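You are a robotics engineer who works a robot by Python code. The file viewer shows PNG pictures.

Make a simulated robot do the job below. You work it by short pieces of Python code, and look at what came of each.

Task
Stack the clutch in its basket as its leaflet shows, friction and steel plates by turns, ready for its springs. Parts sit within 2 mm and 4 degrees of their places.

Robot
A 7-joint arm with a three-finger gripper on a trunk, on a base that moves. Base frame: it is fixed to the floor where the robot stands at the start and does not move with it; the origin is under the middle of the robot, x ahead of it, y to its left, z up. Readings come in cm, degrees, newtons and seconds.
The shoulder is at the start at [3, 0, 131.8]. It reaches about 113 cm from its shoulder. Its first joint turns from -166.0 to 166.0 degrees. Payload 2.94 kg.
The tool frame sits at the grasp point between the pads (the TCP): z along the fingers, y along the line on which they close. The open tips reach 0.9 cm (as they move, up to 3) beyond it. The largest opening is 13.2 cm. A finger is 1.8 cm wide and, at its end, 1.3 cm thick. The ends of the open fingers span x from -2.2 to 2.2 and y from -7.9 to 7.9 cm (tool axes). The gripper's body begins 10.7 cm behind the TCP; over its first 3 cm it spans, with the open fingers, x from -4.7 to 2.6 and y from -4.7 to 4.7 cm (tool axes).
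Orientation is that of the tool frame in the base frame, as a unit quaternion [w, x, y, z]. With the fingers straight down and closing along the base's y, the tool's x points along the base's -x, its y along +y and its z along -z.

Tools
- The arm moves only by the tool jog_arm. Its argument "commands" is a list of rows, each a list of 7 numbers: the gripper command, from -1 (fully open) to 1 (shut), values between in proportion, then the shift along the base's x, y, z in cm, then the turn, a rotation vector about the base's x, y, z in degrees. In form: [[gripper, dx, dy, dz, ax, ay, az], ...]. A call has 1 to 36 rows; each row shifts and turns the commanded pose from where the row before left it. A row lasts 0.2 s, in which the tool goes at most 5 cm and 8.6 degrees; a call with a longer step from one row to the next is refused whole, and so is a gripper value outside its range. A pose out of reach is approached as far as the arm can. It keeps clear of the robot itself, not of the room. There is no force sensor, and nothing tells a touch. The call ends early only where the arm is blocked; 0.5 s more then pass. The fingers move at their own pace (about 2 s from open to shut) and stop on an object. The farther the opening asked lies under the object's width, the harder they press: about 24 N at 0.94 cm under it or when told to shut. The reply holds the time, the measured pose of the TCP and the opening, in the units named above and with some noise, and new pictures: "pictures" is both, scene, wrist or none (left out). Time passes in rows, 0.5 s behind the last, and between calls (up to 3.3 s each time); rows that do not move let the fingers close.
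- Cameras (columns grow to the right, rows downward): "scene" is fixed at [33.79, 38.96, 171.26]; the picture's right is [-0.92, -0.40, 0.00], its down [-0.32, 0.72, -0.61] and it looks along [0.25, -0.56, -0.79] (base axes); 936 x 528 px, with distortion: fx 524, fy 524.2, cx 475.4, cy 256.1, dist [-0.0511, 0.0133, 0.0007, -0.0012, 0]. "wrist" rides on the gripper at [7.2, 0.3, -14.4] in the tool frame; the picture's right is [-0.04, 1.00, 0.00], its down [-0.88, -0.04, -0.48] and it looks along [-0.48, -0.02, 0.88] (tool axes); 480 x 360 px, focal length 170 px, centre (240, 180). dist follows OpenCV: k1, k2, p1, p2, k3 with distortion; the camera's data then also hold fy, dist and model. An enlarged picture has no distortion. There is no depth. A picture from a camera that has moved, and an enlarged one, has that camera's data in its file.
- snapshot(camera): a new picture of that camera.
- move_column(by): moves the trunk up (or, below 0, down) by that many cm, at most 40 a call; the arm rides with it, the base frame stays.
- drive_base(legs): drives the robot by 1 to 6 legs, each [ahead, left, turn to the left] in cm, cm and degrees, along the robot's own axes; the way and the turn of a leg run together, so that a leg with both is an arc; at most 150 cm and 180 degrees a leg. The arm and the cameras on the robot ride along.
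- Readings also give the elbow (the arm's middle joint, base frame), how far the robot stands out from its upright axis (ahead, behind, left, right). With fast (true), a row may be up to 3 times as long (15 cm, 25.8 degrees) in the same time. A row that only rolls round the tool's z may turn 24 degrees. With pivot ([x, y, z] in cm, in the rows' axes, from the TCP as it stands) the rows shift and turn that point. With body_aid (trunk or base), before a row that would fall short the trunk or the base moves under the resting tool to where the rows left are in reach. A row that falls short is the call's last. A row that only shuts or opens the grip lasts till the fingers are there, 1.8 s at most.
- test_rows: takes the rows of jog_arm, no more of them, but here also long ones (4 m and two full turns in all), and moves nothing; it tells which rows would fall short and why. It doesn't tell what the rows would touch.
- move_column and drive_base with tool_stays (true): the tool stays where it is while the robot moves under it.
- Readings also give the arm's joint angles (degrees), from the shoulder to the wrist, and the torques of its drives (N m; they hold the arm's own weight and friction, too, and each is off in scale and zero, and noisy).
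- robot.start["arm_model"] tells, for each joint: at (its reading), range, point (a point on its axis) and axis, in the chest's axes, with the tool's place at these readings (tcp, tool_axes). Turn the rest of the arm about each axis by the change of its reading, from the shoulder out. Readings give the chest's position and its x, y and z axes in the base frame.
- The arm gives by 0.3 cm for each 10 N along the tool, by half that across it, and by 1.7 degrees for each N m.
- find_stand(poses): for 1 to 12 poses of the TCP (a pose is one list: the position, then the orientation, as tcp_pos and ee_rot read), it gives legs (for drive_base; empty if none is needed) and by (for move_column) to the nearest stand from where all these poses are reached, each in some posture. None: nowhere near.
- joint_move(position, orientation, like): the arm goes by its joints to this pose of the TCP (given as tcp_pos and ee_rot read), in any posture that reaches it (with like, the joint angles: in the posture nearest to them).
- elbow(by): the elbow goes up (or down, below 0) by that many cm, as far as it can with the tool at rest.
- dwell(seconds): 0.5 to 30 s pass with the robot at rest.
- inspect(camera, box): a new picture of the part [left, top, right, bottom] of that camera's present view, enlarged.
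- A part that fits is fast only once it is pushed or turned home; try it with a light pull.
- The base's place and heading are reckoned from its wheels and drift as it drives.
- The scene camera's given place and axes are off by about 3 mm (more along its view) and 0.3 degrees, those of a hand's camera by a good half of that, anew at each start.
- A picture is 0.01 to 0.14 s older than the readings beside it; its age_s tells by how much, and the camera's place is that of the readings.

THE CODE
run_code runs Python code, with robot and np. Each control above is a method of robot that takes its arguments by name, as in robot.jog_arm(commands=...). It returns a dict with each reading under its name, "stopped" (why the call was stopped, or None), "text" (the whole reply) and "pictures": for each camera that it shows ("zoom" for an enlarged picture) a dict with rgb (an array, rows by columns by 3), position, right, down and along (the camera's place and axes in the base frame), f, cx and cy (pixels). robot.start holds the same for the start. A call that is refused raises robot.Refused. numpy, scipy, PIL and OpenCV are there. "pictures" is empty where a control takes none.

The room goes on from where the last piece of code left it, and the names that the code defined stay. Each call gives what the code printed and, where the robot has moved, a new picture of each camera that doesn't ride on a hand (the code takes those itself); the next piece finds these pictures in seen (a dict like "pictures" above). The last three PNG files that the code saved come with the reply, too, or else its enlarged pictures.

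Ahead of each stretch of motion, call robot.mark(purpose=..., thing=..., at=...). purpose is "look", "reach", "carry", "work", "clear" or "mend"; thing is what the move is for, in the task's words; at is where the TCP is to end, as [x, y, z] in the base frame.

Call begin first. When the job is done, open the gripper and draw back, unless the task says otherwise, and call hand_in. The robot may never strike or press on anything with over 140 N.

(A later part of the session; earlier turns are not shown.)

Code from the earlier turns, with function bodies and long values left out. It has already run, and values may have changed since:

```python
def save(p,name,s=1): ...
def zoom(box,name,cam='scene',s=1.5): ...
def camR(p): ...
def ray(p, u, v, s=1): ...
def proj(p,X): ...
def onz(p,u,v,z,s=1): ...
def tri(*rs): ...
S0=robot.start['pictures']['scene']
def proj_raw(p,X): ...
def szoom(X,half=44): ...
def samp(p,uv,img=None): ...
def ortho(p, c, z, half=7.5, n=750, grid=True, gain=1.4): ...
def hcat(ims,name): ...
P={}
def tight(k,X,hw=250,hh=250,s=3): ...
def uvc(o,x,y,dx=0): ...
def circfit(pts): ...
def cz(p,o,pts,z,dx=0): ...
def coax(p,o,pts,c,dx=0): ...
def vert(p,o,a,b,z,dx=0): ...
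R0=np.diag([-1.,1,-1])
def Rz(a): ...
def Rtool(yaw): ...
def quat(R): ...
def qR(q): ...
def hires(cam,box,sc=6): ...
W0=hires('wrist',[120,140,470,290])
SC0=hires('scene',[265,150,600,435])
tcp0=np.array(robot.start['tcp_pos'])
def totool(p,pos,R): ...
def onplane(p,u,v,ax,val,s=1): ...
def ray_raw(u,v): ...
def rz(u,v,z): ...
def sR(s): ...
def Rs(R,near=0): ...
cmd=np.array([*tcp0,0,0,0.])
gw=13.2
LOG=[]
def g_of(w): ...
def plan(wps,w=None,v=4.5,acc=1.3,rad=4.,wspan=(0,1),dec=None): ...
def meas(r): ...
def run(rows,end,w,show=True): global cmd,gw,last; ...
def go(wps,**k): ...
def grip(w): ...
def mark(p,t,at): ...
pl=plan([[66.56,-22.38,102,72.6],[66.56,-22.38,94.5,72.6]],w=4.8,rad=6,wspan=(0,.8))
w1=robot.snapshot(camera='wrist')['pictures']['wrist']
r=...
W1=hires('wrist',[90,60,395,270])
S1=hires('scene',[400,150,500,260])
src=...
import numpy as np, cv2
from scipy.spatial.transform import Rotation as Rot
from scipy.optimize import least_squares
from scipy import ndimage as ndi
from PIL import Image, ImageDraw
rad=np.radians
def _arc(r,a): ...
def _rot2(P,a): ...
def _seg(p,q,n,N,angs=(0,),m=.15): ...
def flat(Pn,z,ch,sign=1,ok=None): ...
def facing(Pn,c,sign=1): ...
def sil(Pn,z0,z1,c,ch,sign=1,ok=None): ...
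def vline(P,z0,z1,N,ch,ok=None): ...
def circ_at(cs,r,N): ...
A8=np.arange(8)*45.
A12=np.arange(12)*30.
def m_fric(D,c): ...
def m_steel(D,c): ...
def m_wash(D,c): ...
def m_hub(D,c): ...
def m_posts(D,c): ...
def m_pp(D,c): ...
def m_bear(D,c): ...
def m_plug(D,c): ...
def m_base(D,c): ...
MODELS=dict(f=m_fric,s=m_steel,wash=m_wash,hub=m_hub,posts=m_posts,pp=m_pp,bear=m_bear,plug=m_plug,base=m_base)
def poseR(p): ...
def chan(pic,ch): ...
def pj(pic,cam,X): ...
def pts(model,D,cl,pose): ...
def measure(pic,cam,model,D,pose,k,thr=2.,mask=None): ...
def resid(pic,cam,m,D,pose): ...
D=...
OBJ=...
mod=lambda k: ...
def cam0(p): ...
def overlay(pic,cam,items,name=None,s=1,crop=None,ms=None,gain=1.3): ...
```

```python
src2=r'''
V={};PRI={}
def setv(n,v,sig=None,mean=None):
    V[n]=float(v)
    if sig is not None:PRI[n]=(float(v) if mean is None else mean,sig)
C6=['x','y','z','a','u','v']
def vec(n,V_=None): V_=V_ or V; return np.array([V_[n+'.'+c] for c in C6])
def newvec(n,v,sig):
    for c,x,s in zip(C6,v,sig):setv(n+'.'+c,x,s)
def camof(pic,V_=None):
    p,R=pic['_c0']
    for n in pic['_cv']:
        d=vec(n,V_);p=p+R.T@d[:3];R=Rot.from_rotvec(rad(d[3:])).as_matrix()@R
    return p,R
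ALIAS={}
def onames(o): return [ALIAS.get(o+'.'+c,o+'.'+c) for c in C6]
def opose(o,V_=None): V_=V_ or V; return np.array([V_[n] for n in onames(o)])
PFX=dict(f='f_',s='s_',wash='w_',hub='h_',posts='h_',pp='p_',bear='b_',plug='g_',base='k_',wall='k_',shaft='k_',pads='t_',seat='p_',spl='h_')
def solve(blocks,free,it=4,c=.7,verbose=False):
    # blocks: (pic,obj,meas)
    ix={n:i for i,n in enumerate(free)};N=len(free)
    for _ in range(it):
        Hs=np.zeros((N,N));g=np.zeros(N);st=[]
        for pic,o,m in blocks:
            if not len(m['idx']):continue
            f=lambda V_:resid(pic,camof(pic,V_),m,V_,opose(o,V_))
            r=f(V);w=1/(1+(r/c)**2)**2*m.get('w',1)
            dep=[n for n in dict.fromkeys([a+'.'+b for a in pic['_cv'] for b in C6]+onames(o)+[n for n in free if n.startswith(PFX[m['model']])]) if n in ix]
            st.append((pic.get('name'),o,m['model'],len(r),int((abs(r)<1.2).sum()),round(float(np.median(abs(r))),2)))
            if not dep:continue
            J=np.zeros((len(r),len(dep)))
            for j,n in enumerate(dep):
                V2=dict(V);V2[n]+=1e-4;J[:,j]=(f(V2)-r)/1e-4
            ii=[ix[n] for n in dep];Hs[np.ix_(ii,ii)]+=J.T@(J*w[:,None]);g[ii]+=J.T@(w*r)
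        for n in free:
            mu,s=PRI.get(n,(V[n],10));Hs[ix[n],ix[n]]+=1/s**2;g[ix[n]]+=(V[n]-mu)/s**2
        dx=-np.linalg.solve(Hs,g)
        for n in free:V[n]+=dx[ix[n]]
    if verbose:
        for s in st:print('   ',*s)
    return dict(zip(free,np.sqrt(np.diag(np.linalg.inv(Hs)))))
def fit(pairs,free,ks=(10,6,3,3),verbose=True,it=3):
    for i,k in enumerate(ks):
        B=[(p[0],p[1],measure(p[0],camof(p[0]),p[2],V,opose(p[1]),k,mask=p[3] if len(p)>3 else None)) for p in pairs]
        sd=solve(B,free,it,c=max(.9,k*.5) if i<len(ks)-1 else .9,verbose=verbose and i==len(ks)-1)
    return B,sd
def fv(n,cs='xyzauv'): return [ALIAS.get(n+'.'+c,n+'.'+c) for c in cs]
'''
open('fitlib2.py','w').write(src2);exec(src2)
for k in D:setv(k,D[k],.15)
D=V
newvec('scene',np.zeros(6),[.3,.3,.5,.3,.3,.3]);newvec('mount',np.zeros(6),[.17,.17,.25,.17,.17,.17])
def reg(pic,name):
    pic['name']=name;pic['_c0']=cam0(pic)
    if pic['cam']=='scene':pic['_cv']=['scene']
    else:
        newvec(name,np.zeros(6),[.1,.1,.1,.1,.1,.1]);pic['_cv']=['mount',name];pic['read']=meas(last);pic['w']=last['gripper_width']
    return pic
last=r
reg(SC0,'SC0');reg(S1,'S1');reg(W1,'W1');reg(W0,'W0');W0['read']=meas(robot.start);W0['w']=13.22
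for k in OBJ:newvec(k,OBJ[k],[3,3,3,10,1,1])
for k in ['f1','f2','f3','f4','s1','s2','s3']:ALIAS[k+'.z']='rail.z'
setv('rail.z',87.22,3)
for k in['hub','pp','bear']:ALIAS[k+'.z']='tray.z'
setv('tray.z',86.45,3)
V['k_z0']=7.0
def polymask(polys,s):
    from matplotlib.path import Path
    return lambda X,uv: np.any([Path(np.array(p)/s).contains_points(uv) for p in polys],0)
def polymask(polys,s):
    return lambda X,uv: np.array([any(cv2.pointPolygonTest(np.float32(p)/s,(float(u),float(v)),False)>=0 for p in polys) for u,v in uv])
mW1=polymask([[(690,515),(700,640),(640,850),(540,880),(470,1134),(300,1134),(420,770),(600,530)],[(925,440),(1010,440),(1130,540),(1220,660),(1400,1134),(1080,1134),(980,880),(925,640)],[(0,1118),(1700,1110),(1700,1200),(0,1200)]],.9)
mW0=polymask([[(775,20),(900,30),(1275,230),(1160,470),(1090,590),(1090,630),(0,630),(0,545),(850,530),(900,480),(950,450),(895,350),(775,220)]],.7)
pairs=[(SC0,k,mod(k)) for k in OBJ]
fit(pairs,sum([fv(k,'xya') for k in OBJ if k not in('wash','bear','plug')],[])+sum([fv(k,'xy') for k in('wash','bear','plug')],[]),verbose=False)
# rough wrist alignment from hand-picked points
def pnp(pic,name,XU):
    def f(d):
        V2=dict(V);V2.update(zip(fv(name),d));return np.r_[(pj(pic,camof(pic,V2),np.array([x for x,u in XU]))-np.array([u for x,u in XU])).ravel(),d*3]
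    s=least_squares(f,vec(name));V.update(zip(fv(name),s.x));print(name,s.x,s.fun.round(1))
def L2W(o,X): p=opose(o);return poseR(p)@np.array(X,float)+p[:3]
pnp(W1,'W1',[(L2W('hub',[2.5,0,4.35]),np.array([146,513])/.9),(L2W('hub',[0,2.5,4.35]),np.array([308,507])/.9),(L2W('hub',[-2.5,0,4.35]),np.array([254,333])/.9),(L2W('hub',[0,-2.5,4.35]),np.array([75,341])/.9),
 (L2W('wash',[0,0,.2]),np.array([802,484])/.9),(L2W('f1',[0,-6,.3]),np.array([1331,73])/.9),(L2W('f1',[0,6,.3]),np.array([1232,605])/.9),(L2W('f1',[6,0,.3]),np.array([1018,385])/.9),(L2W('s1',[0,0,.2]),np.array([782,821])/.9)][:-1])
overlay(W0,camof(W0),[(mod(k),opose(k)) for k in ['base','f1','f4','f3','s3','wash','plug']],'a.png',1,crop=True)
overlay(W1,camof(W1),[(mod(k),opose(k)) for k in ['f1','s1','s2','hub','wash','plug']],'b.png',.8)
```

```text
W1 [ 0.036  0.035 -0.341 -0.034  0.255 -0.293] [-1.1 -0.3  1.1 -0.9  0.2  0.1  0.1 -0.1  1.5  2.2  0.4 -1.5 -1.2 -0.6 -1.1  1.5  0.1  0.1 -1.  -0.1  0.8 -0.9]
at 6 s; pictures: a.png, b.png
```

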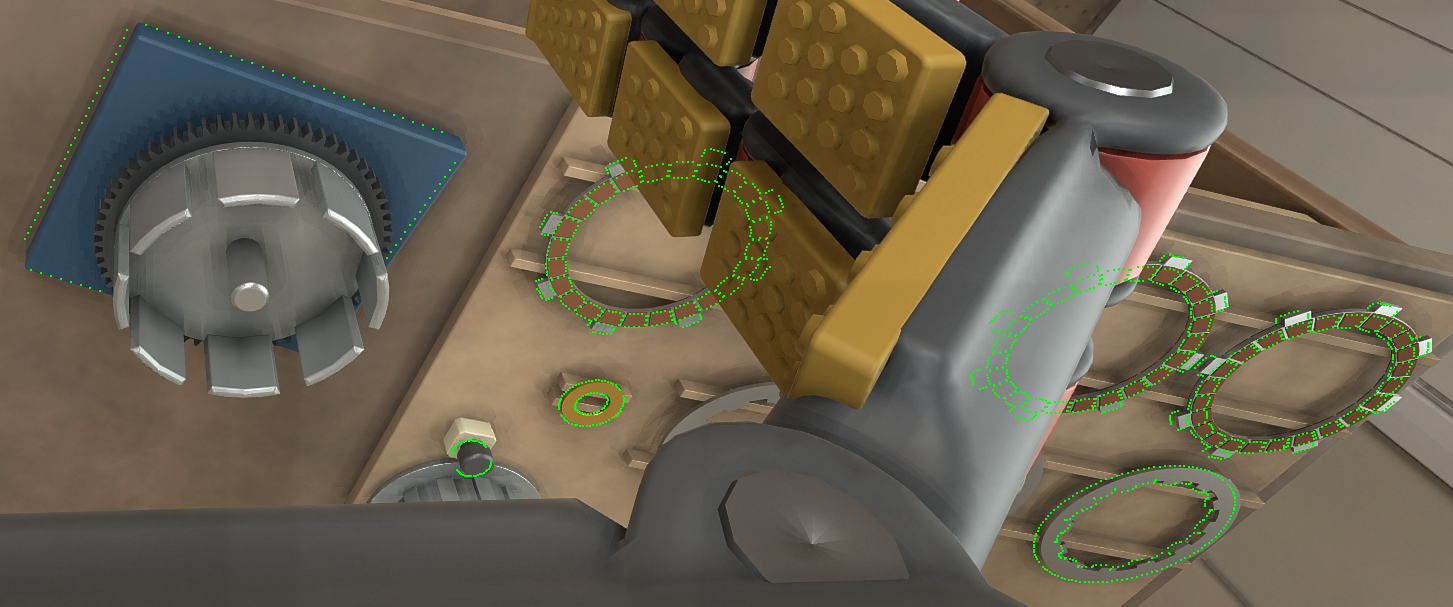

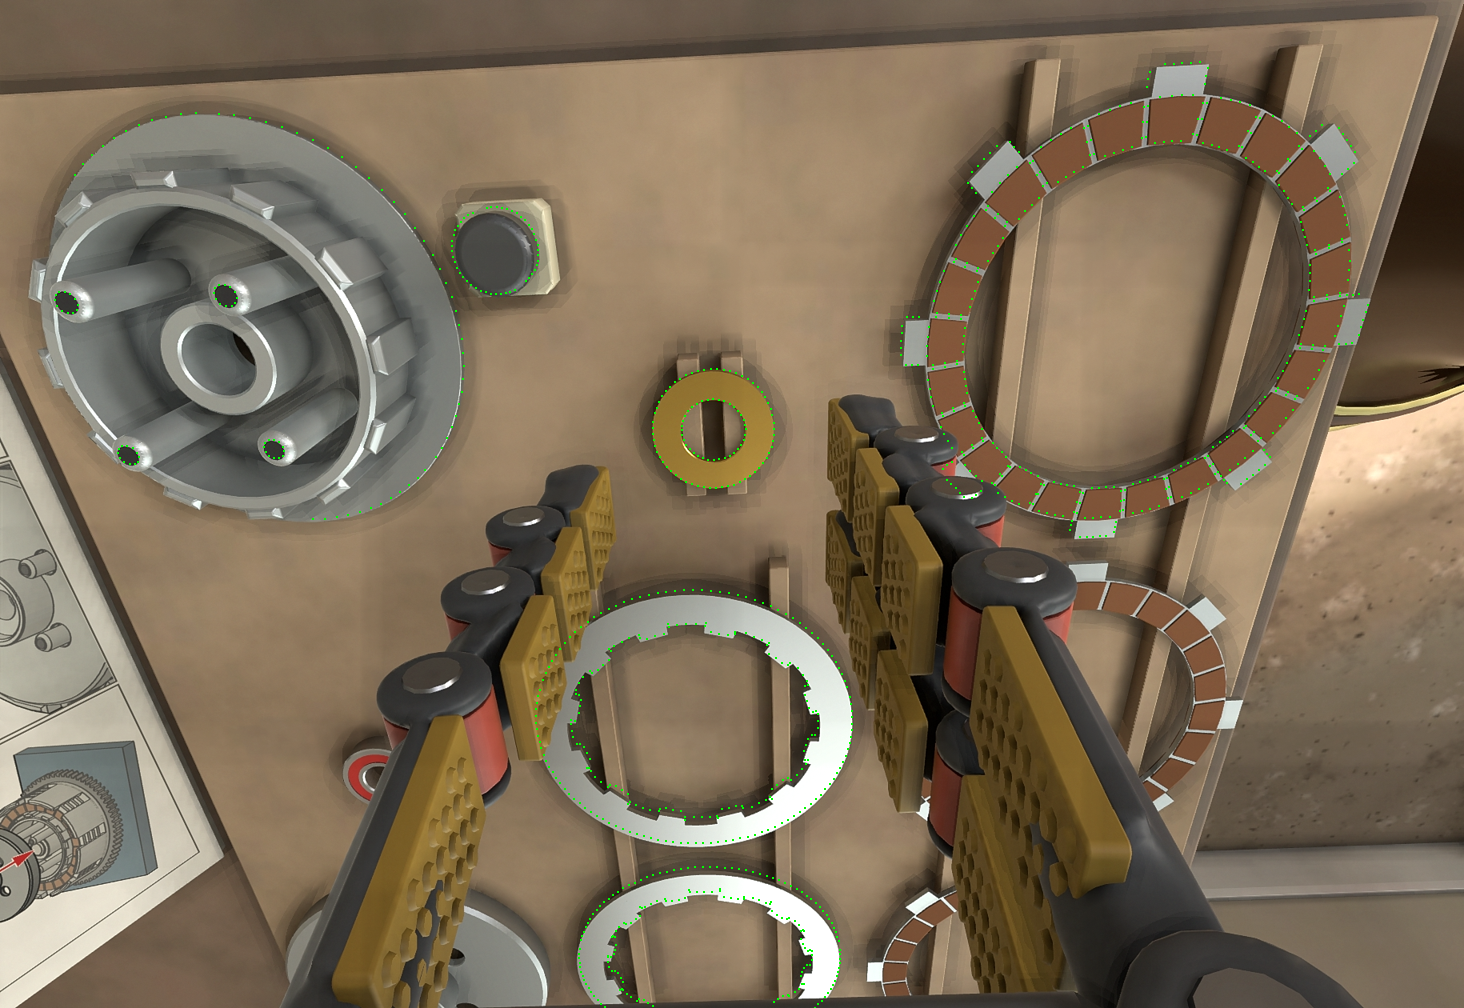

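```python
pairs0=[(SC0,k,mod(k)) for k in OBJ]+[(W1,k,mod(k),mW1) for k in ['f1','f2','s1','s2','hub','wash','plug']]+[(W0,k,mod(k),mW0) for k in ['base','f1','f3','f4','s3','wash']]
objfree=list(dict.fromkeys(sum([fv(k,'xyza') for k in OBJ if k not in('wash','bear','plug')],[])+sum([fv(k,'xyz') for k in('wash','bear','plug')],[])))
objfree.remove('base.z')
camfree=fv('scene')+fv('mount')+fv('W0')+fv('W1')
dims=['f_Ro','f_Ri','f_g','f_tw','f_Rt','f_t','f_tz','f_tu','s_Ro','s_Ri','s_Rt','s_tw','s_t','w_Ro','w_Ri','w_t','h_Rp','h_rd','h_zp','h_Rf','h_tf','p_R','p_rh','p_h0','p_h1','p_z1','b_Ro','b_Ri','g_R','g_h','k_a','k_b','k_z0','k_z1']
fit(pairs0,objfree+camfree+['k_z0','k_z1'],ks=(9,6),verbose=False)
B,sd=fit(pairs0,objfree+camfree+dims,ks=(5,3,3))
print({k:round(V[k],3) for k in dims})
for n in['scene','mount','W0','W1']:print(n,vec(n))
for k in OBJ:print(k,opose(k))
print(sd['rail.z'],sd['s_Ro'])
```

```text
SC0 f1 f 423 423 0.13
    SC0 f2 f 424 424 0.11
    SC0 f3 f 420 420 0.11
    SC0 f4 f 421 418 0.16
    SC0 s1 s 112 91 0.23
    SC0 s2 s 99 78 0.26
    SC0 s3 s 90 69 0.24
    SC0 wash wash 96 96 0.06
    SC0 hub hub 109 106 0.1
    SC0 pp pp 130 128 0.1
    SC0 bear bear 96 96 0.11
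    SC0 plug plug 48 43 0.13
    SC0 base base 82 82 0.04
    W1 f1 f 387 374 0.17
    W1 f2 f 148 147 0.16
    W1 s1 s 191 187 0.18
    W1 s2 s 137 137 0.13
    W1 hub hub 104 104 0.07
    W1 wash wash 95 95 0.14
    W1 plug plug 45 41 0.3
    W0 base base 83 83 0.04
    W0 f1 f 233 233 0.27
    W0 f3 f 200 199 0.37
    W0 f4 f 402 397 0.34
    W0 s3 s 155 134 0.23
    W0 wash wash 96 96 0.12
{'f_Ro': np.float64(5.392), 'f_Ri': np.float64(4.405), 'f_g': np.float64(0.07), 'f_tw': np.float64(0.593), 'f_Rt': np.float64(5.999), 'f_t': np.float64(0.134), 'f_tz': np.float64(0.248), 'f_tu': np.float64(0.032), 's_Ro': np.float64(5.406), 's_Ri': np.float64(4.294), 's_Rt': np.float64(3.976), 's_tw': np.float64(0.511), 's_t': np.float64(0.011), 'w_Ro': np.float64(1.69), 'w_Ri': np.float64(0.892), 'w_t': np.float64(0.188), 'h_Rp': np.float64(2.498), 'h_rd': np.float64(0.238), 'h_zp': np.float64(4.315), 'h_Rf': np.float64(5.392), 'h_tf': np.float64(0.3), 'p_R': np.float64(5.389), 'p_rh': np.float64(0.556), 'p_h0': np.float64(0.723), 'p_h1': np.float64(0.978), 'p_z1': np.float64(0.867), 'b_Ro': np.float64(1.161), 'b_Ri': np.float64(0.805), 'g_R': np.float64(0.93), 'g_h': np.float64(0.872), 'k_a': np.float64(7.467), 'k_b': np.float64(8.472), 'k_z0': np.float64(7.012), 'k_z1': np.float64(5.842)}
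scene [ 0.108 -0.198 -0.153  0.225  0.047  0.165]
mount [ 0.029  0.027 -0.016 -0.229  0.074 -0.043]
W0 [ 0.012 -0.008  0.017  0.039  0.036 -0.006]
W1 [-0.002  0.017 -0.02  -0.118 -0.011 -0.008]
f1 [ 55.215 -21.078  87.111 -17.412   0.      0.   ]
f2 [ 59.083  -8.813  87.111 -17.411   0.      0.   ]
f3 [ 62.875   3.33   87.111 -17.443   0.      0.   ]
f4 [ 66.705  15.535  87.111 -17.409   0.      0.   ]
s1 [ 70.871 -12.582  87.111  -2.484   0.      0.   ]
s2 [74.697 -0.93  87.111 -2.506  0.     0.   ]
s3 [78.855 11.956 87.111 -2.566  0.     0.   ]
wash [ 66.557 -22.331  86.941   0.      0.      0.   ]
hub [ 77.306 -28.783  86.202  27.146   0.      0.   ]
pp [86.486 -4.057 86.202 27.616  0.     0.   ]
bear [ 82.094 -14.215  86.202   0.      0.      0.   ]
plug [ 69.827 -28.595  88.398   0.      0.      0.   ]
base [ 52.507 -41.716  92.55  -25.168   0.      0.   ]
0.09623065934610303 0.012851210228295417
at 6 s; pictures: none, as the robot has not moved
```

```python
def cropat(pic,X,hw,hh,s,gain=1.5):
    u,v=pj(pic,camof(pic),np.atleast_2d(X))[0].astype(int)
    return Image.fromarray(np.clip(pic['rgb']*gain,0,255).astype('u1')).crop((u-hw,v-hh,u+hw,v+hh)).resize((2*hw*s,2*hh*s),Image.BICUBIC),(u-hw,v-hh,s)
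def vcat(ims):
    o=Image.new('RGB',(max(i.width for i in ims),sum(i.height for i in ims)));y=0
    for i in ims:o.paste(i,(0,y));y+=i.height
    return o
a=[cropat(SC0,L2W('s3',X),70,35,5)[0] for X in([-3,4.2,.1],[2,-3.5,.1])];b=[cropat(SC0,L2W('f4',X),70,35,5)[0] for X in([-3.6,3.9,.1],[3.2,-3.4,.1])]
hcat([vcat(a),vcat(b)],'a.png')
a=[cropat(W0,L2W('s3',[0,0,.1]),120,70,4)[0],cropat(W0,L2W('f4',[0,0,.1]),130,80,4)[0]];vcat(a).save('b.png')
```

```text
at 6 s; pictures: a.png, b.png
```

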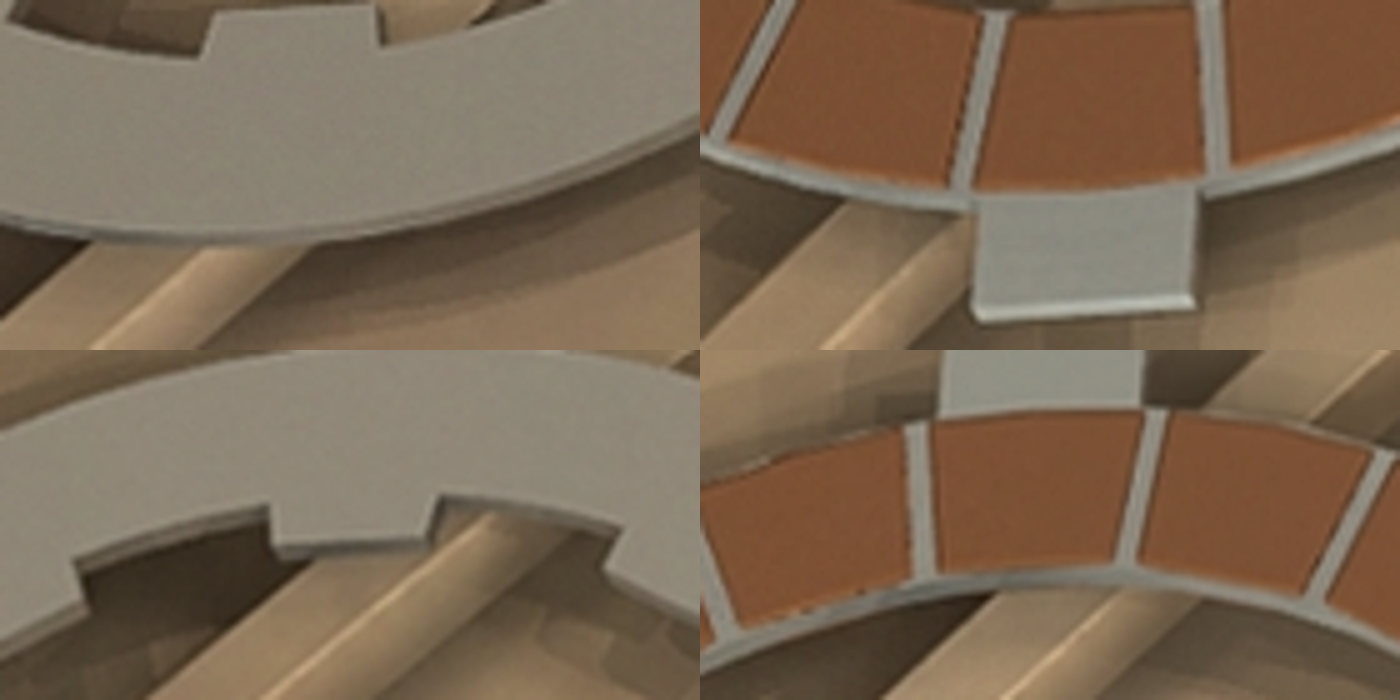

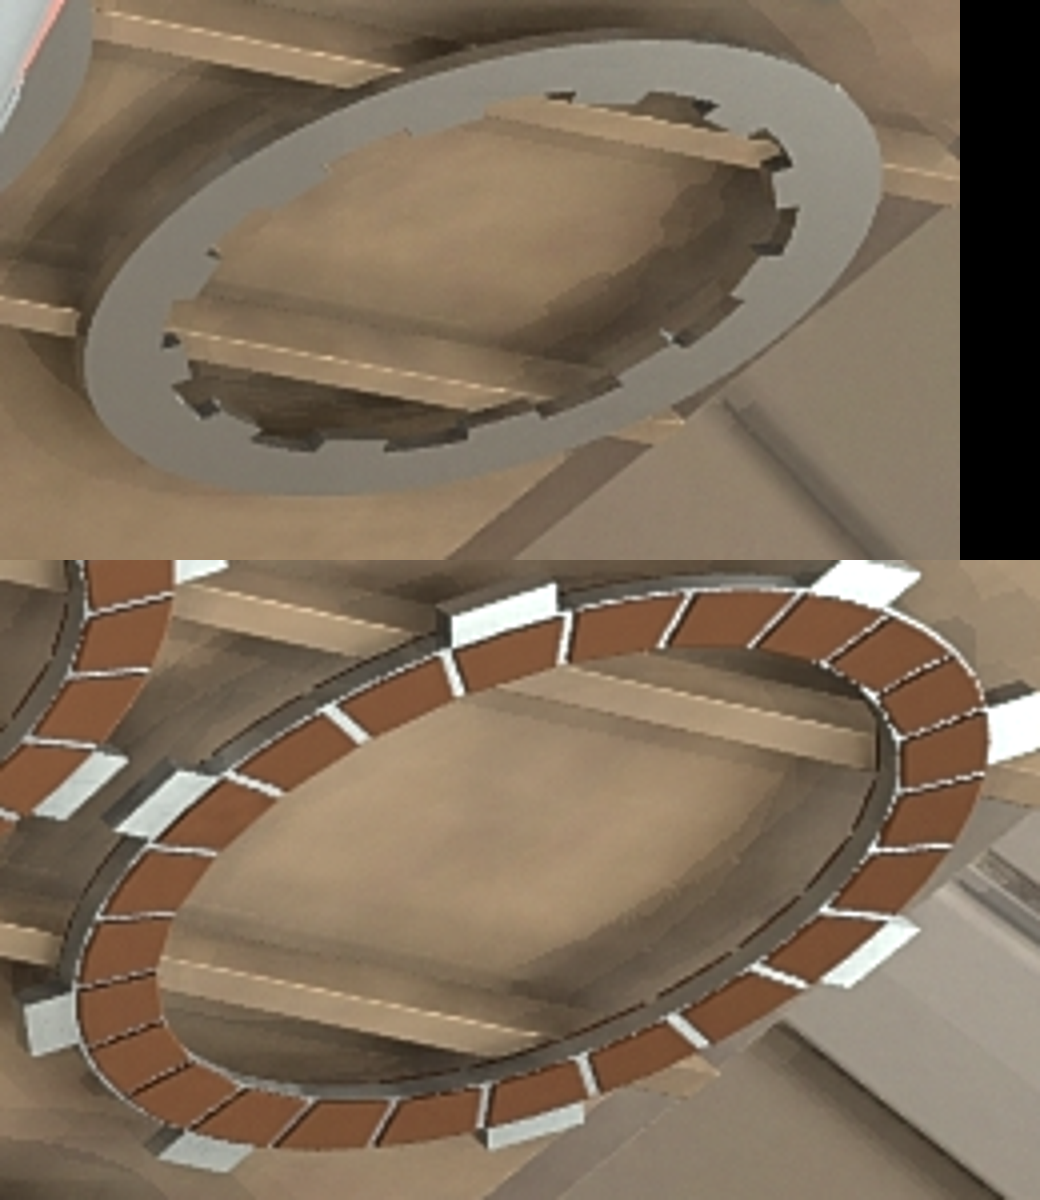

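```python
def chan(pic,ch):
    key='_'+ch
    if key not in pic:
        I=pic['rgb'].astype('f4');R,G,B=I[...,0],I[...,1],I[...,2];L=(R+G+B)/3
        pic[key]=cv2.GaussianBlur({'RG':lambda:R-G,'RB':lambda:R-B,'YB':lambda:R+G-2.7*B,'L':lambda:L,'ST':lambda:R-B-.5*L}[ch](),(0,0),.8)
    return pic[key]
def m_steel(D,c):
    t=D['s_t'];E=[flat(_arc(D['s_Ro'],np.arange(120)*3),t,'+ST')]
    E.append(flat(_arc(D['s_Ri'],(A12[:,None]+15+np.array([-4,0,4])).ravel()),t,'+ST',-1))
    E.append(flat(_seg((D['s_Rt'],-.4),(D['s_Rt'],.4),(-1,0),3,A12),t,'+ST'))
    for s in(1,-1):E.append(flat(_seg((4.02,s*D['s_tw']),(4.22,s*D['s_tw']),(0,s),2,A12,.2),t,'+ST'))
    return E
MODELS['s']=m_steel
V['s_t']=.18;V['f_t']=.3;V['rail.z']=86.945;dims.remove('s_t');PRI['f_t']=(.3,.05)
B,sd=fit(pairs0,objfree+camfree+dims,ks=(4,3,3),verbose=False)
print({k:round(float(V[k]),3) for k in dims})
for n in['scene','mount','W0','W1']:print(n,vec(n))
for k in OBJ:print(k,opose(k))
t1=W1['read'];Rt=sR(t1)
ims=[];offs=[]
for pic,X,hw,hh in ((W1,[0,-2.6,1.9],60,100),(W1,[0,2.6,1.9],60,150),(S1,[0,-2.6,1.9],60,70),(S1,[0,2.9,1.9],70,80)):
    im,o=cropat(pic,t1[:3]+Rt@np.array(X),hw,hh,4 if pic is W1 else 6);ims.append(im);offs.append(o)
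hcat(ims[:2],'a.png');hcat(ims[2:],'b.png');print(offs)
```

```text
{'f_Ro': 5.393, 'f_Ri': 4.406, 'f_g': 0.07, 'f_tw': 0.593, 'f_Rt': 5.999, 'f_t': 0.303, 'f_tz': 0.248, 'f_tu': 0.032, 's_Ro': 5.398, 's_Ri': 4.307, 's_Rt': 3.984, 's_tw': 0.496, 'w_Ro': 1.69, 'w_Ri': 0.893, 'w_t': 0.189, 'h_Rp': 2.498, 'h_rd': 0.238, 'h_zp': 4.316, 'h_Rf': 5.393, 'h_tf': 0.301, 'p_R': 5.389, 'p_rh': 0.555, 'p_h0': 0.724, 'p_h1': 0.979, 'p_z1': 0.87, 'b_Ro': 1.161, 'b_Ri': 0.805, 'g_R': 0.93, 'g_h': 0.869, 'k_a': 7.469, 'k_b': 8.474, 'k_z0': 7.009, 'k_z1': 5.843}
scene [ 0.113 -0.183 -0.153  0.214  0.052  0.164]
mount [ 0.026  0.024 -0.021 -0.221  0.079 -0.042]
W0 [ 0.013 -0.008  0.018  0.04   0.035 -0.006]
W1 [-0.004  0.017 -0.021 -0.117 -0.008 -0.009]
f1 [ 55.222 -21.082  86.944 -17.412   0.      0.   ]
f2 [ 59.089  -8.815  86.944 -17.411   0.      0.   ]
f3 [ 62.88    3.329  86.944 -17.442   0.      0.   ]
f4 [ 66.709  15.534  86.944 -17.406   0.      0.   ]
s1 [ 70.878 -12.587  86.944  -2.401   0.      0.   ]
s2 [74.707 -0.932 86.944 -2.422  0.     0.   ]
s3 [78.867 11.957 86.944 -2.41   0.     0.   ]
wash [ 66.564 -22.335  86.943   0.      0.      0.   ]
hub [ 77.314 -28.789  86.204  27.143   0.      0.   ]
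pp [86.492 -4.059 86.204 27.613  0.     0.   ]
bear [ 82.102 -14.218  86.204   0.      0.      0.   ]
plug [ 69.835 -28.599  88.4     0.      0.      0.   ]
base [ 52.515 -41.722  92.55  -25.167   0.      0.   ]
[(np.int64(695), np.int64(557), 4), (np.int64(992), np.int64(495), 4), (np.int64(344), np.int64(318), 6), (np.int64(454), np.int64(390), 6)]
at 6 s; pictures: a.png, b.png
```

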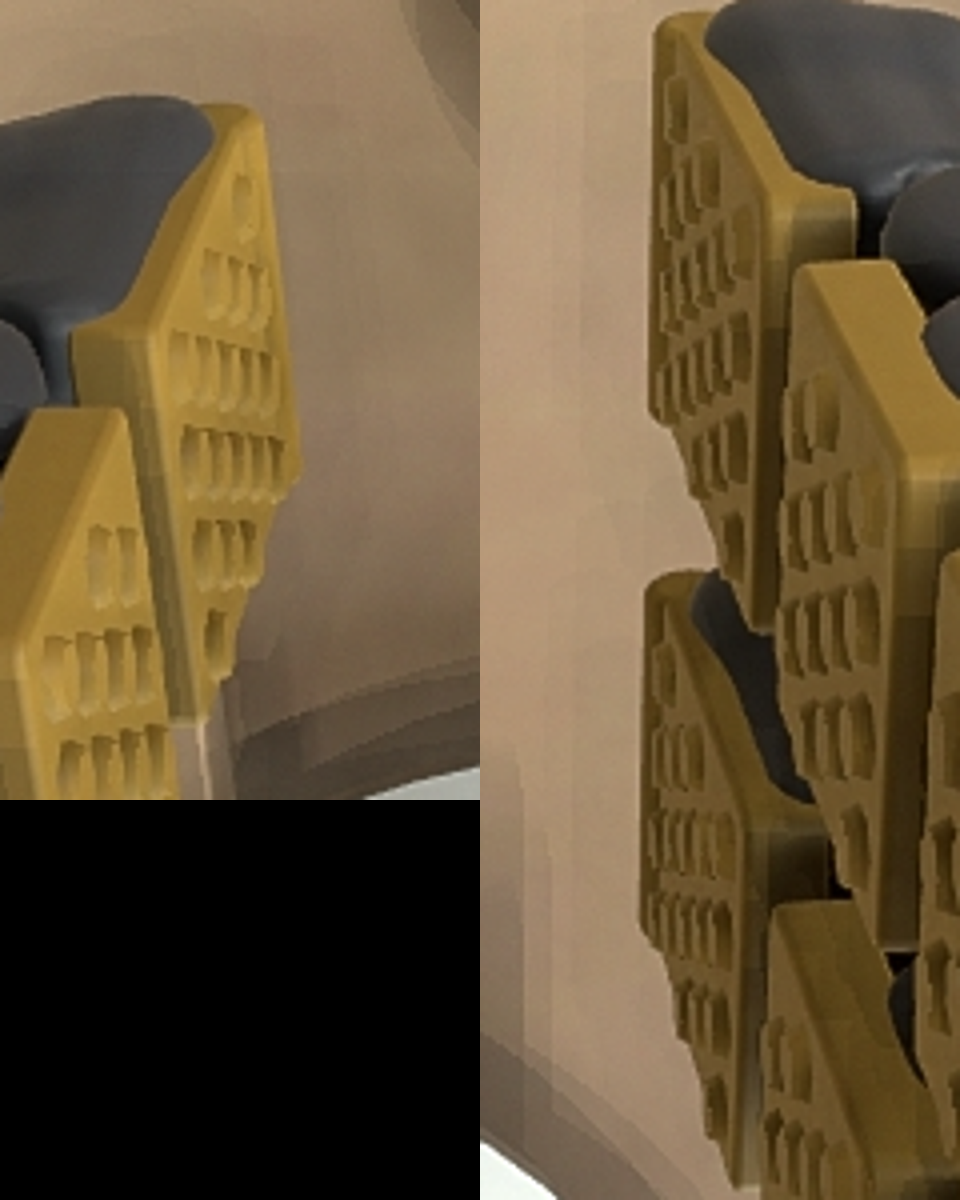

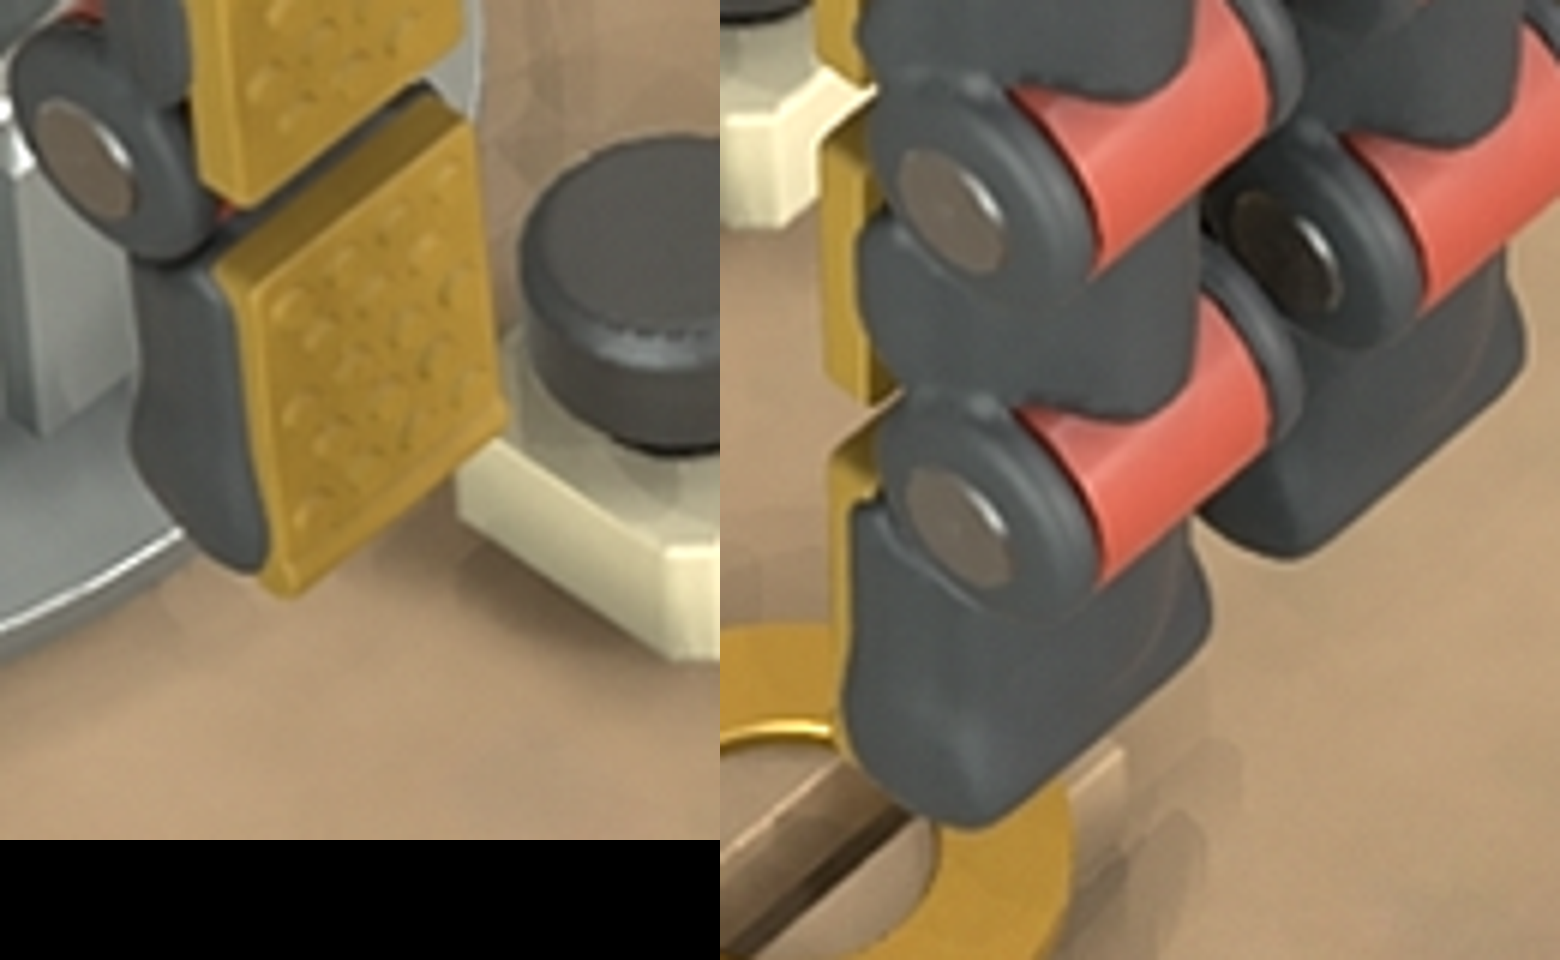

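```python
def rayc(pic,uv):
    p,R=camof(pic);d=R.T@np.array([(uv[0]-pic['cx'])/pic['f'],(uv[1]-pic['cy'])/pic['f'],1]);return p,d/np.linalg.norm(d)
def inT(X,t): return sR(t).T@(X-t[:3])
for n,a,b in (('tip+x',(264,106),(509,430)),('tip-x',(303,484),(294,601)),('root+x',(157,333),(470,122)),('root-x',(205,724),(248,292))):
    X,e=tri(rayc(W1,uvc(offs[0],*a)),rayc(S1,uvc(offs[2],*b,0)));print(n,X,e,inT(X,t1))
def hitT(pic,uv,t,ax,val):
    o,d=rayc(pic,uv);o=inT(o,t);d=sR(t).T@d;return o+d*(val-o[ax])/d[ax]
for n,a in (('1tip+',(652,18)),('1tip-',(647,420)),('2tip+',(644,577)),('2tip-',(638,936))):
    print(n,hitT(W1,uvc(offs[1],*a,480),t1,2,2.9))
print('cam in tool',inT(camof(W1)[0],t1),inT(camof(W0)[0],W0['read']))
for W in(W0,W1):print(sR(W['read']).T@camof(W)[1].T)
print('washer in tool',inT(L2W('wash',[0,0,.1]),t1))
```

```text
tip+x [ 68.441 -23.896  92.056] [0.007, 0.007] [ 1.047 -2.495  2.752]
tip-x [ 68.971 -22.169  92.149] [0.017, 0.017] [-0.759 -2.478  2.661]
root+x [ 68.568 -23.931  94.53 ] [0.009, 0.009] [ 1.04  -2.615  0.278]
root-x [ 69.117 -22.268  94.54 ] [0.019, 0.019] [-0.71  -2.637  0.269]
1tip+ [2.314 2.362 2.9  ]
1tip- [0.467 2.372 2.9  ]
2tip+ [-0.304  2.372  2.9  ]
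2tip- [-2.189  2.376  2.9  ]
cam in tool [  7.357   0.285 -14.371] [  7.175   0.188 -14.486]
[[-0.045 -0.88  -0.472]
 [ 0.999 -0.04  -0.021]
 [-0.    -0.473  0.881]]
[[-0.044 -0.881 -0.472]
 [ 0.999 -0.038 -0.022]
 [ 0.001 -0.472  0.882]]
washer in tool [ 0.129 -0.256  7.776]
at 6 s; pictures: none, as the robot has not moved
```

```python
CAMT=np.array([7.23,.345,-14.4]);RCT=Rot.from_matrix([sR(W['read']).T@camof(W)[1].T for W in(W0,W1)]).mean().as_matrix()
def toolof(pic):
    p,R=camof(pic);Rt=R.T@RCT.T;return np.r_[p-Rt@CAMT,Rs(Rt,pic['read'][3])]
t1=toolof(W1);t0=toolof(W0);print(t0,t1)
for n,uv in (('pivot',(573,270)),('k1',(590,439)),('k2',(591,505)),('k3',(592,572))): print(n,hitT(S1,np.array(uv)/1.2,t1,0,-2.35))
for n,uv in (('k1',(1079,600)),('k2',(1015,518)),('k3',(973,461))): print('W1',n,hitT(W1,np.array(uv)/.85,t1,0,2.35))
for n,uv in (('k1',(458,716)),('k2',(513,617)),('k3',(556,548))): print('W1s',n,hitT(W1,np.array(uv)/.85,t1,0,1.05))
for n,uv in (('pivot',(978,561)),('k1',(1187,230)),('k2',(1033,133)),('k3',(933,71))): print('W0',n,hitT(W0,np.array(uv)/.7,t0,0,2.35))
print('washer in tool',inT(L2W('wash',[0,0,.1]),t1))
```

```text
[ 25.89  -45.668 111.018  -0.029   0.05    0.094] [ 66.415 -22.296  94.788  72.463   0.083   0.187]
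pivot [ -2.35    3.61  -11.564]
k1 [-2.35   3.905 -5.7  ]
k2 [-2.35   3.82  -3.094]
k3 [-2.35  3.73 -0.33]
W1 k1 [ 2.35   3.836 -5.293]
W1 k2 [ 2.35   3.734 -2.711]
W1 k3 [ 2.35   3.673 -0.123]
W1s k1 [ 1.05  -3.833 -5.325]
W1s k2 [ 1.05  -3.809 -2.698]
W1s k3 [ 1.05  -3.699 -0.11 ]
W0 pivot [  2.35    3.411 -11.32 ]
W0 k1 [ 2.35   8.021 -7.456]
W0 k2 [ 2.35   7.949 -4.839]
W0 k3 [ 2.35   7.852 -2.229]
washer in tool [-0.005 -0.181  7.745]
at 6 s; pictures: none, as the robot has not moved
```

```python
def tip(w): return 2.8-5.92+np.sqrt(5.93**2-(w/2-2.07)**2)
OFF=t1-cmd; print('off',OFF)
def C(t): 
    t=np.array(list(t)+[0,0][:6-len(t)],float);return t-OFF
NP=[2]
def look(box=(150,95,330,240),scene=None,sbox=None):
    global OFF
    NP[0]+=1;n=NP[0];W=reg(hires('wrist',box),'W%d'%n);S=None
    t=toolof(W);OFF=t-cmd
    u,v=proj_raw(S0,t[:3]+[0,0,-2] if scene is None else scene)[0]
    S=reg(hires('scene',sbox or [u-70,v-60,u+70,v+60]),'S%d'%n)
    print(W['name'],'tool',t,'read-tool',W['read']-t,'off',OFF)
    globals()[W['name']]=W;globals()[S['name']]=S
    return W,S,t
tg=[66.564,-22.335,86.62+tip(3.3),72.6]
mark('reach','thrust washer',tg)
go([C(tg)],acc=1.0,dec=.7)
grip(2.8)
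W,S,t=look((200,110,280,230));hcat([Image.fromarray(W['rgb']),Image.fromarray(S['rgb'])],'a.png')
print(inT(L2W('wash',[0,0,.1]),t))
```

```text
off [-0.145  0.084  0.288 -0.137  0.083  0.187]
6 rows; cmd [ 66.709 -22.419  89.127  72.737  -0.083  -0.187] meas [ 66.54  -22.3    89.37   72.434   0.117   0.228] w 4.79 t 8.1 
  q [19.5, 48.4, 27.8, 68.3, 0.2, 35.3, -92.2] chest [0.84, -0.14, 131.62]
1 rows; cmd [ 66.709 -22.419  89.127  72.737  -0.083  -0.187] meas [ 66.51  -22.35   89.38   73.007  -0.32    0.048] w 3.31 t 9.0 
  q [19.4, 48.2, 27.9, 68.5, -0.4, 34.9, -92.1] chest [0.84, -0.16, 131.62]
W3 tool [ 66.538 -22.444  89.243  73.018  -0.387   0.011] read-tool [-0.028  0.094  0.137 -0.011  0.066  0.037] off [-0.17  -0.025  0.117  0.28  -0.304  0.197]
[-0.126  0.011  2.2  ]
at 9 s; pictures: scene, a.png
```

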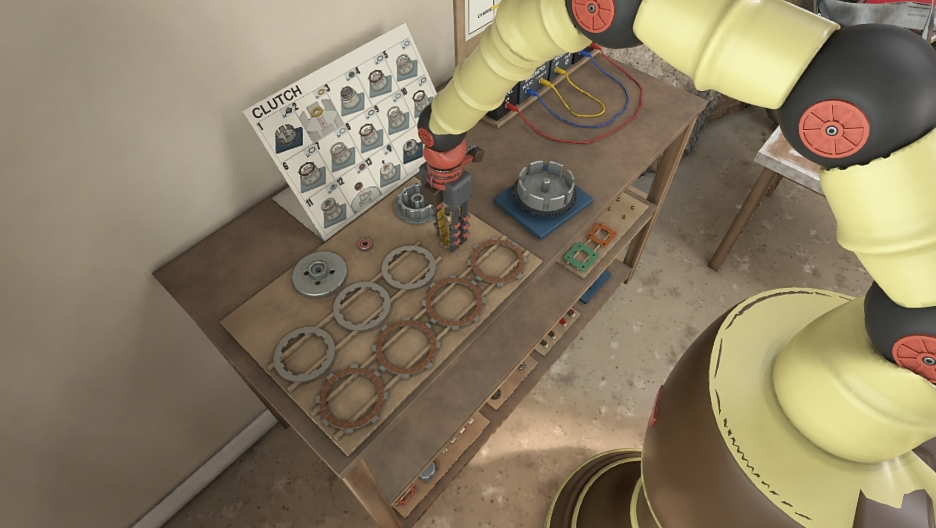

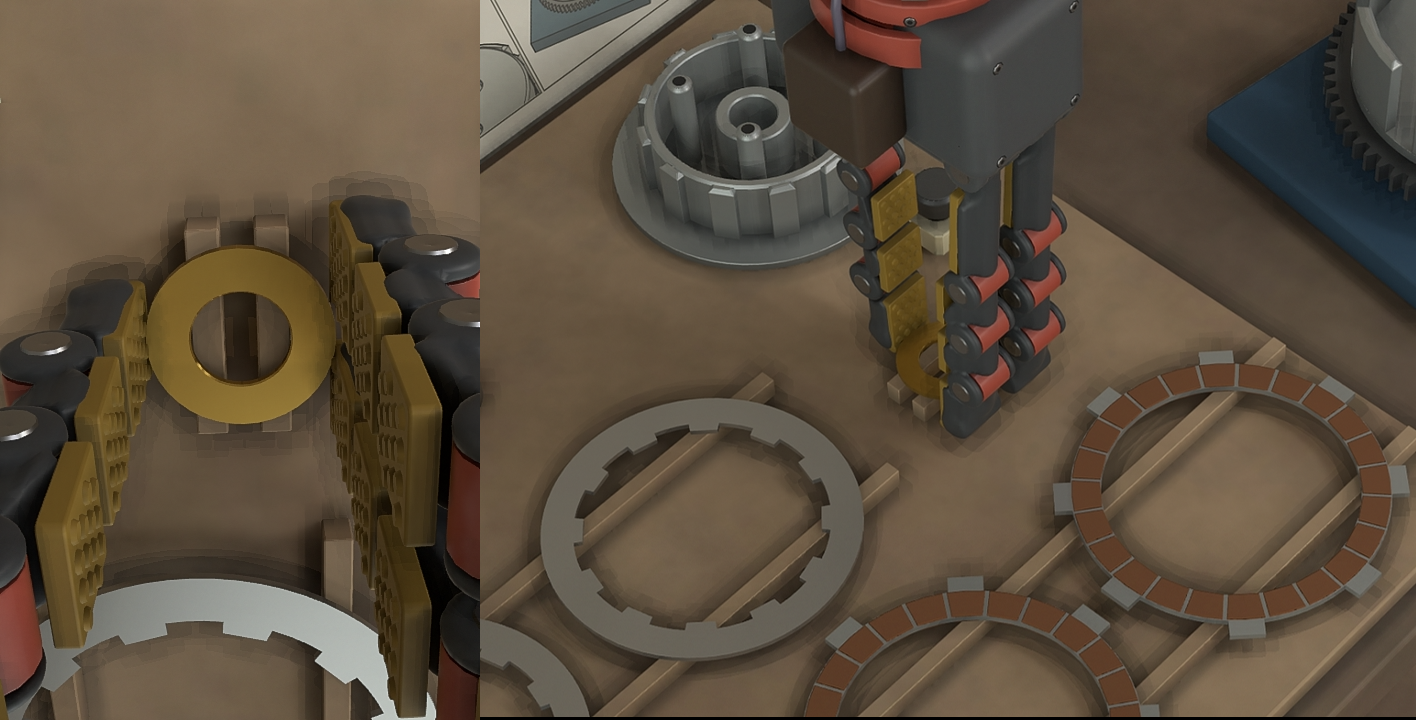

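```python
def fingermask(pic,t,w,m=0.12):
    # occlusion by fingers and palm, as boxes in the tool frame
    zt=tip(w);h=w/2;bx=[]
    for x0,x1,s in((-.95,.95,-1),(.35,2.25,1),(-2.25,-.35,1)):
        bx.append((x0,x1,s*h,s*(h+1.35),zt-2.9,zt));bx.append((x0-.15,x1+.15,s*h,s*(h+2.3),zt-9,zt-2.0))
    hulls=[];cam=camof(pic);Rt=sR(t)
    def add(P):
        hulls.append(cv2.convexHull(pj(pic,cam,np.array(P)@Rt.T+t[:3]).astype('f4')))
    for b in bx: add([[x,y,z] for x in(b[0]-m,b[1]+m) for y in(min(b[2:4])-m,max(b[2:4])+m) for z in(b[4],b[5]+m)])
    for x0,x1,s in((-1.1,1.1,-1),(-2.4,2.4,1)):
        add([[x,s*y,z] for x in(x0,x1) for y,z in((h+.2,zt-8),(h+2.3,zt-8.5),(2.2,-10.7),(4.6,-11.5))])
    add([[x,y,z] for x in(-4.8,2.7) for y in(-4.8,4.8) for z in(-10.6,-14 if pic['cam']=='wrist' else -20)])
    if pic['cam']=='scene': add([[x,y,z] for x in(-8,-4) for y in(-2,2) for z in(-11,-17)]);add([[x,y,z] for x in(4,10) for y in(-2,2) for z in(-12.5,-18)])
    M=np.zeros(pic['rgb'].shape[:2],'u1')
    for hh in hulls: cv2.fillConvexPoly(M,np.clip(hh,-1e4,1e4).astype('i4'),1)
    def f(X,uv):
        u=np.clip(uv[:,0].astype(int),0,M.shape[1]-1);v=np.clip(uv[:,1].astype(int),0,M.shape[0]-1);return M[v,u]>0
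    f.M=M;return f
mw=fingermask(W3,t,3.31);ms=fingermask(S3,t,3.31)
newvec('washG',opose('wash'),[1,1,.05,1,1,1])
B,sd=fit([(W3,'s1','s',mw),(W3,'washG','wash',mw),(S3,'washG','wash',ms),(S3,'s1','s',ms),(S3,'f1','f',ms)],fv('W3')+fv('washG','xyz'),ks=(8,5,3))
print(vec('W3'),opose('washG'));t=toolof(W3);print(t,W3['read']-t,inT(L2W('washG',[0,0,.1]),t))
hcat([overlay(W3,camof(W3),[('s',opose('s1')),('wash',opose('washG'))],s=1.3,ms=[b[2] for b in B if b[0] is W3]),overlay(S3,camof(S3),[('wash',opose('washG'))],s=6,crop=True,ms=[B[2][2]])],'a.png')
```

```text
W3 s1 s 43 43 0.08
    W3 washG wash 78 78 0.2
    S3 washG wash 19 19 0.15
    S3 s1 s 232 232 0.17
    S3 f1 f 423 423 0.23
[ 0.     0.089 -0.154  0.059  0.018 -0.045] [ 66.553 -22.335  86.95    0.      0.      0.   ]
[ 66.549 -22.425  89.429  72.969  -0.329  -0.004] [-0.039  0.075 -0.049  0.037  0.008  0.052] [-0.1    0.027  2.378]
at 9 s; pictures: a.png
```

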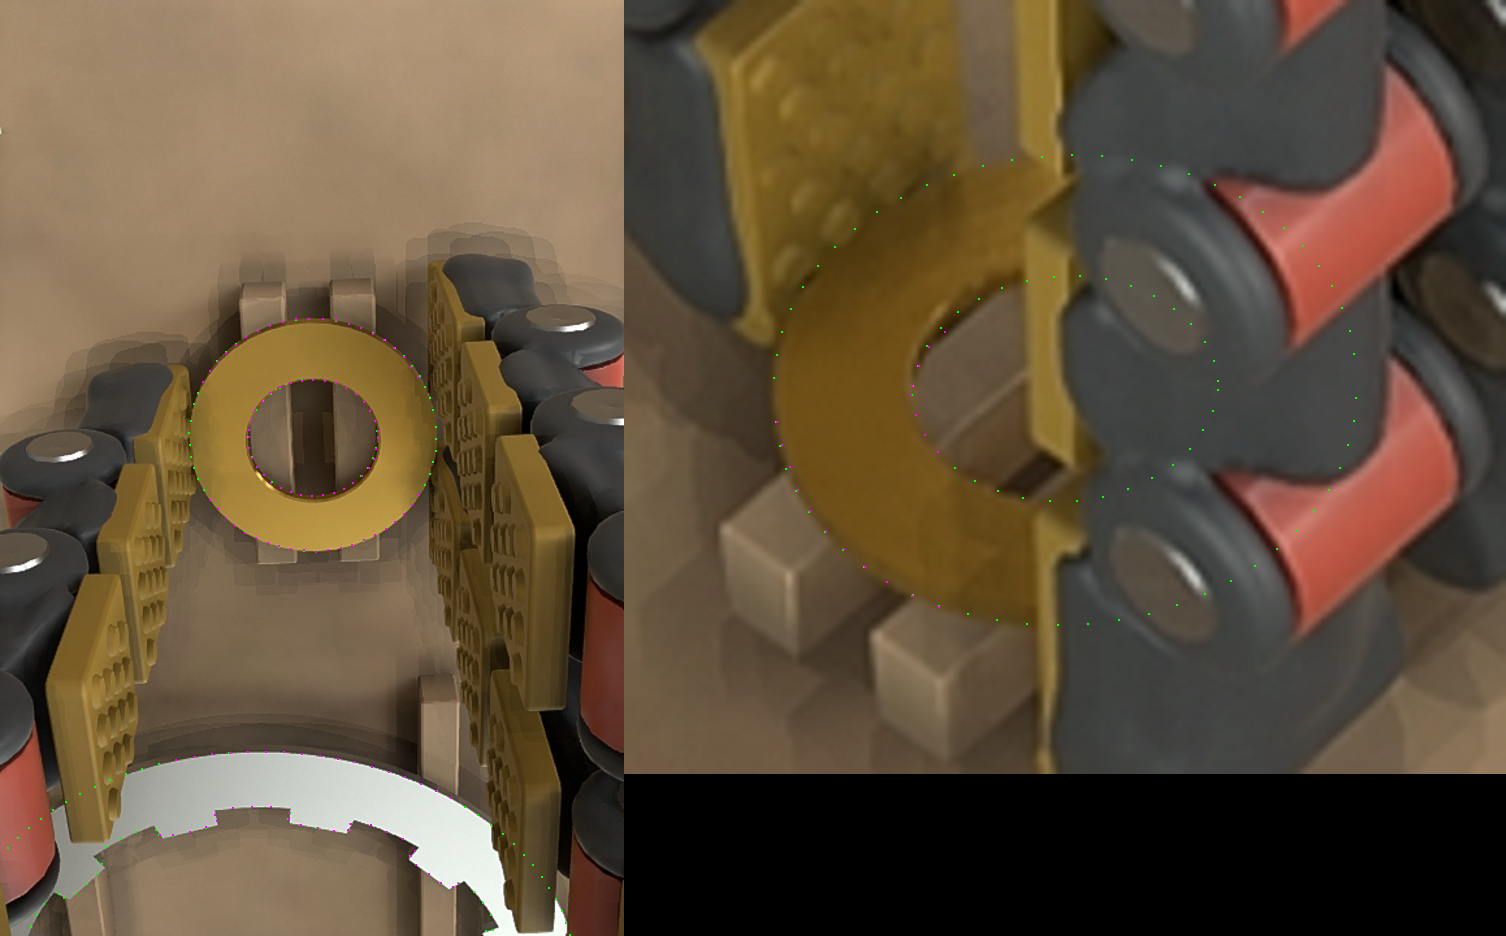

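```python
OFF=t-cmd;OFF[3:]=0
inh=inT(L2W('washG',[0,0,0]),t);print(inh)
def tool_for(objpos,yaw,inh): return np.r_[np.array(objpos)-Rtool(yaw)@inh,yaw]
tg=tool_for([52.515,-41.72,93.6],95,inh)
mark('carry','thrust washer',[52.5,-41.7,92.2])
go([[cmd[0],cmd[1],99.5,cmd[3],0,0],C([tg[0],tg[1],99.5,95]),C(tg)],rad=[5,3],dec=1.0)
W,S,t=look((150,70,330,240),scene=[52.5,-41.7,91]);save(W,'a.png');save(S,'b.png',1.3)
```

```text
[-0.1    0.027  2.478]
12 rows; cmd [ 52.71  -41.811  95.776  95.      0.      0.   ] meas [ 52.51  -41.86   96.03   95.268   0.      0.   ] w 3.31 t 11.8 
  q [40.3, 38.6, 29.1, 75.7, 0.0, 36.3, -135.5] chest [0.64, -0.39, 131.69]
W4 tool [ 52.495 -41.797  95.985  95.17   -0.034   0.005] read-tool [ 0.015 -0.063  0.045  0.098  0.034 -0.005] off [-0.216  0.014  0.21   0.17  -0.034  0.005]
at 12 s; pictures: scene, a.png, b.png
```

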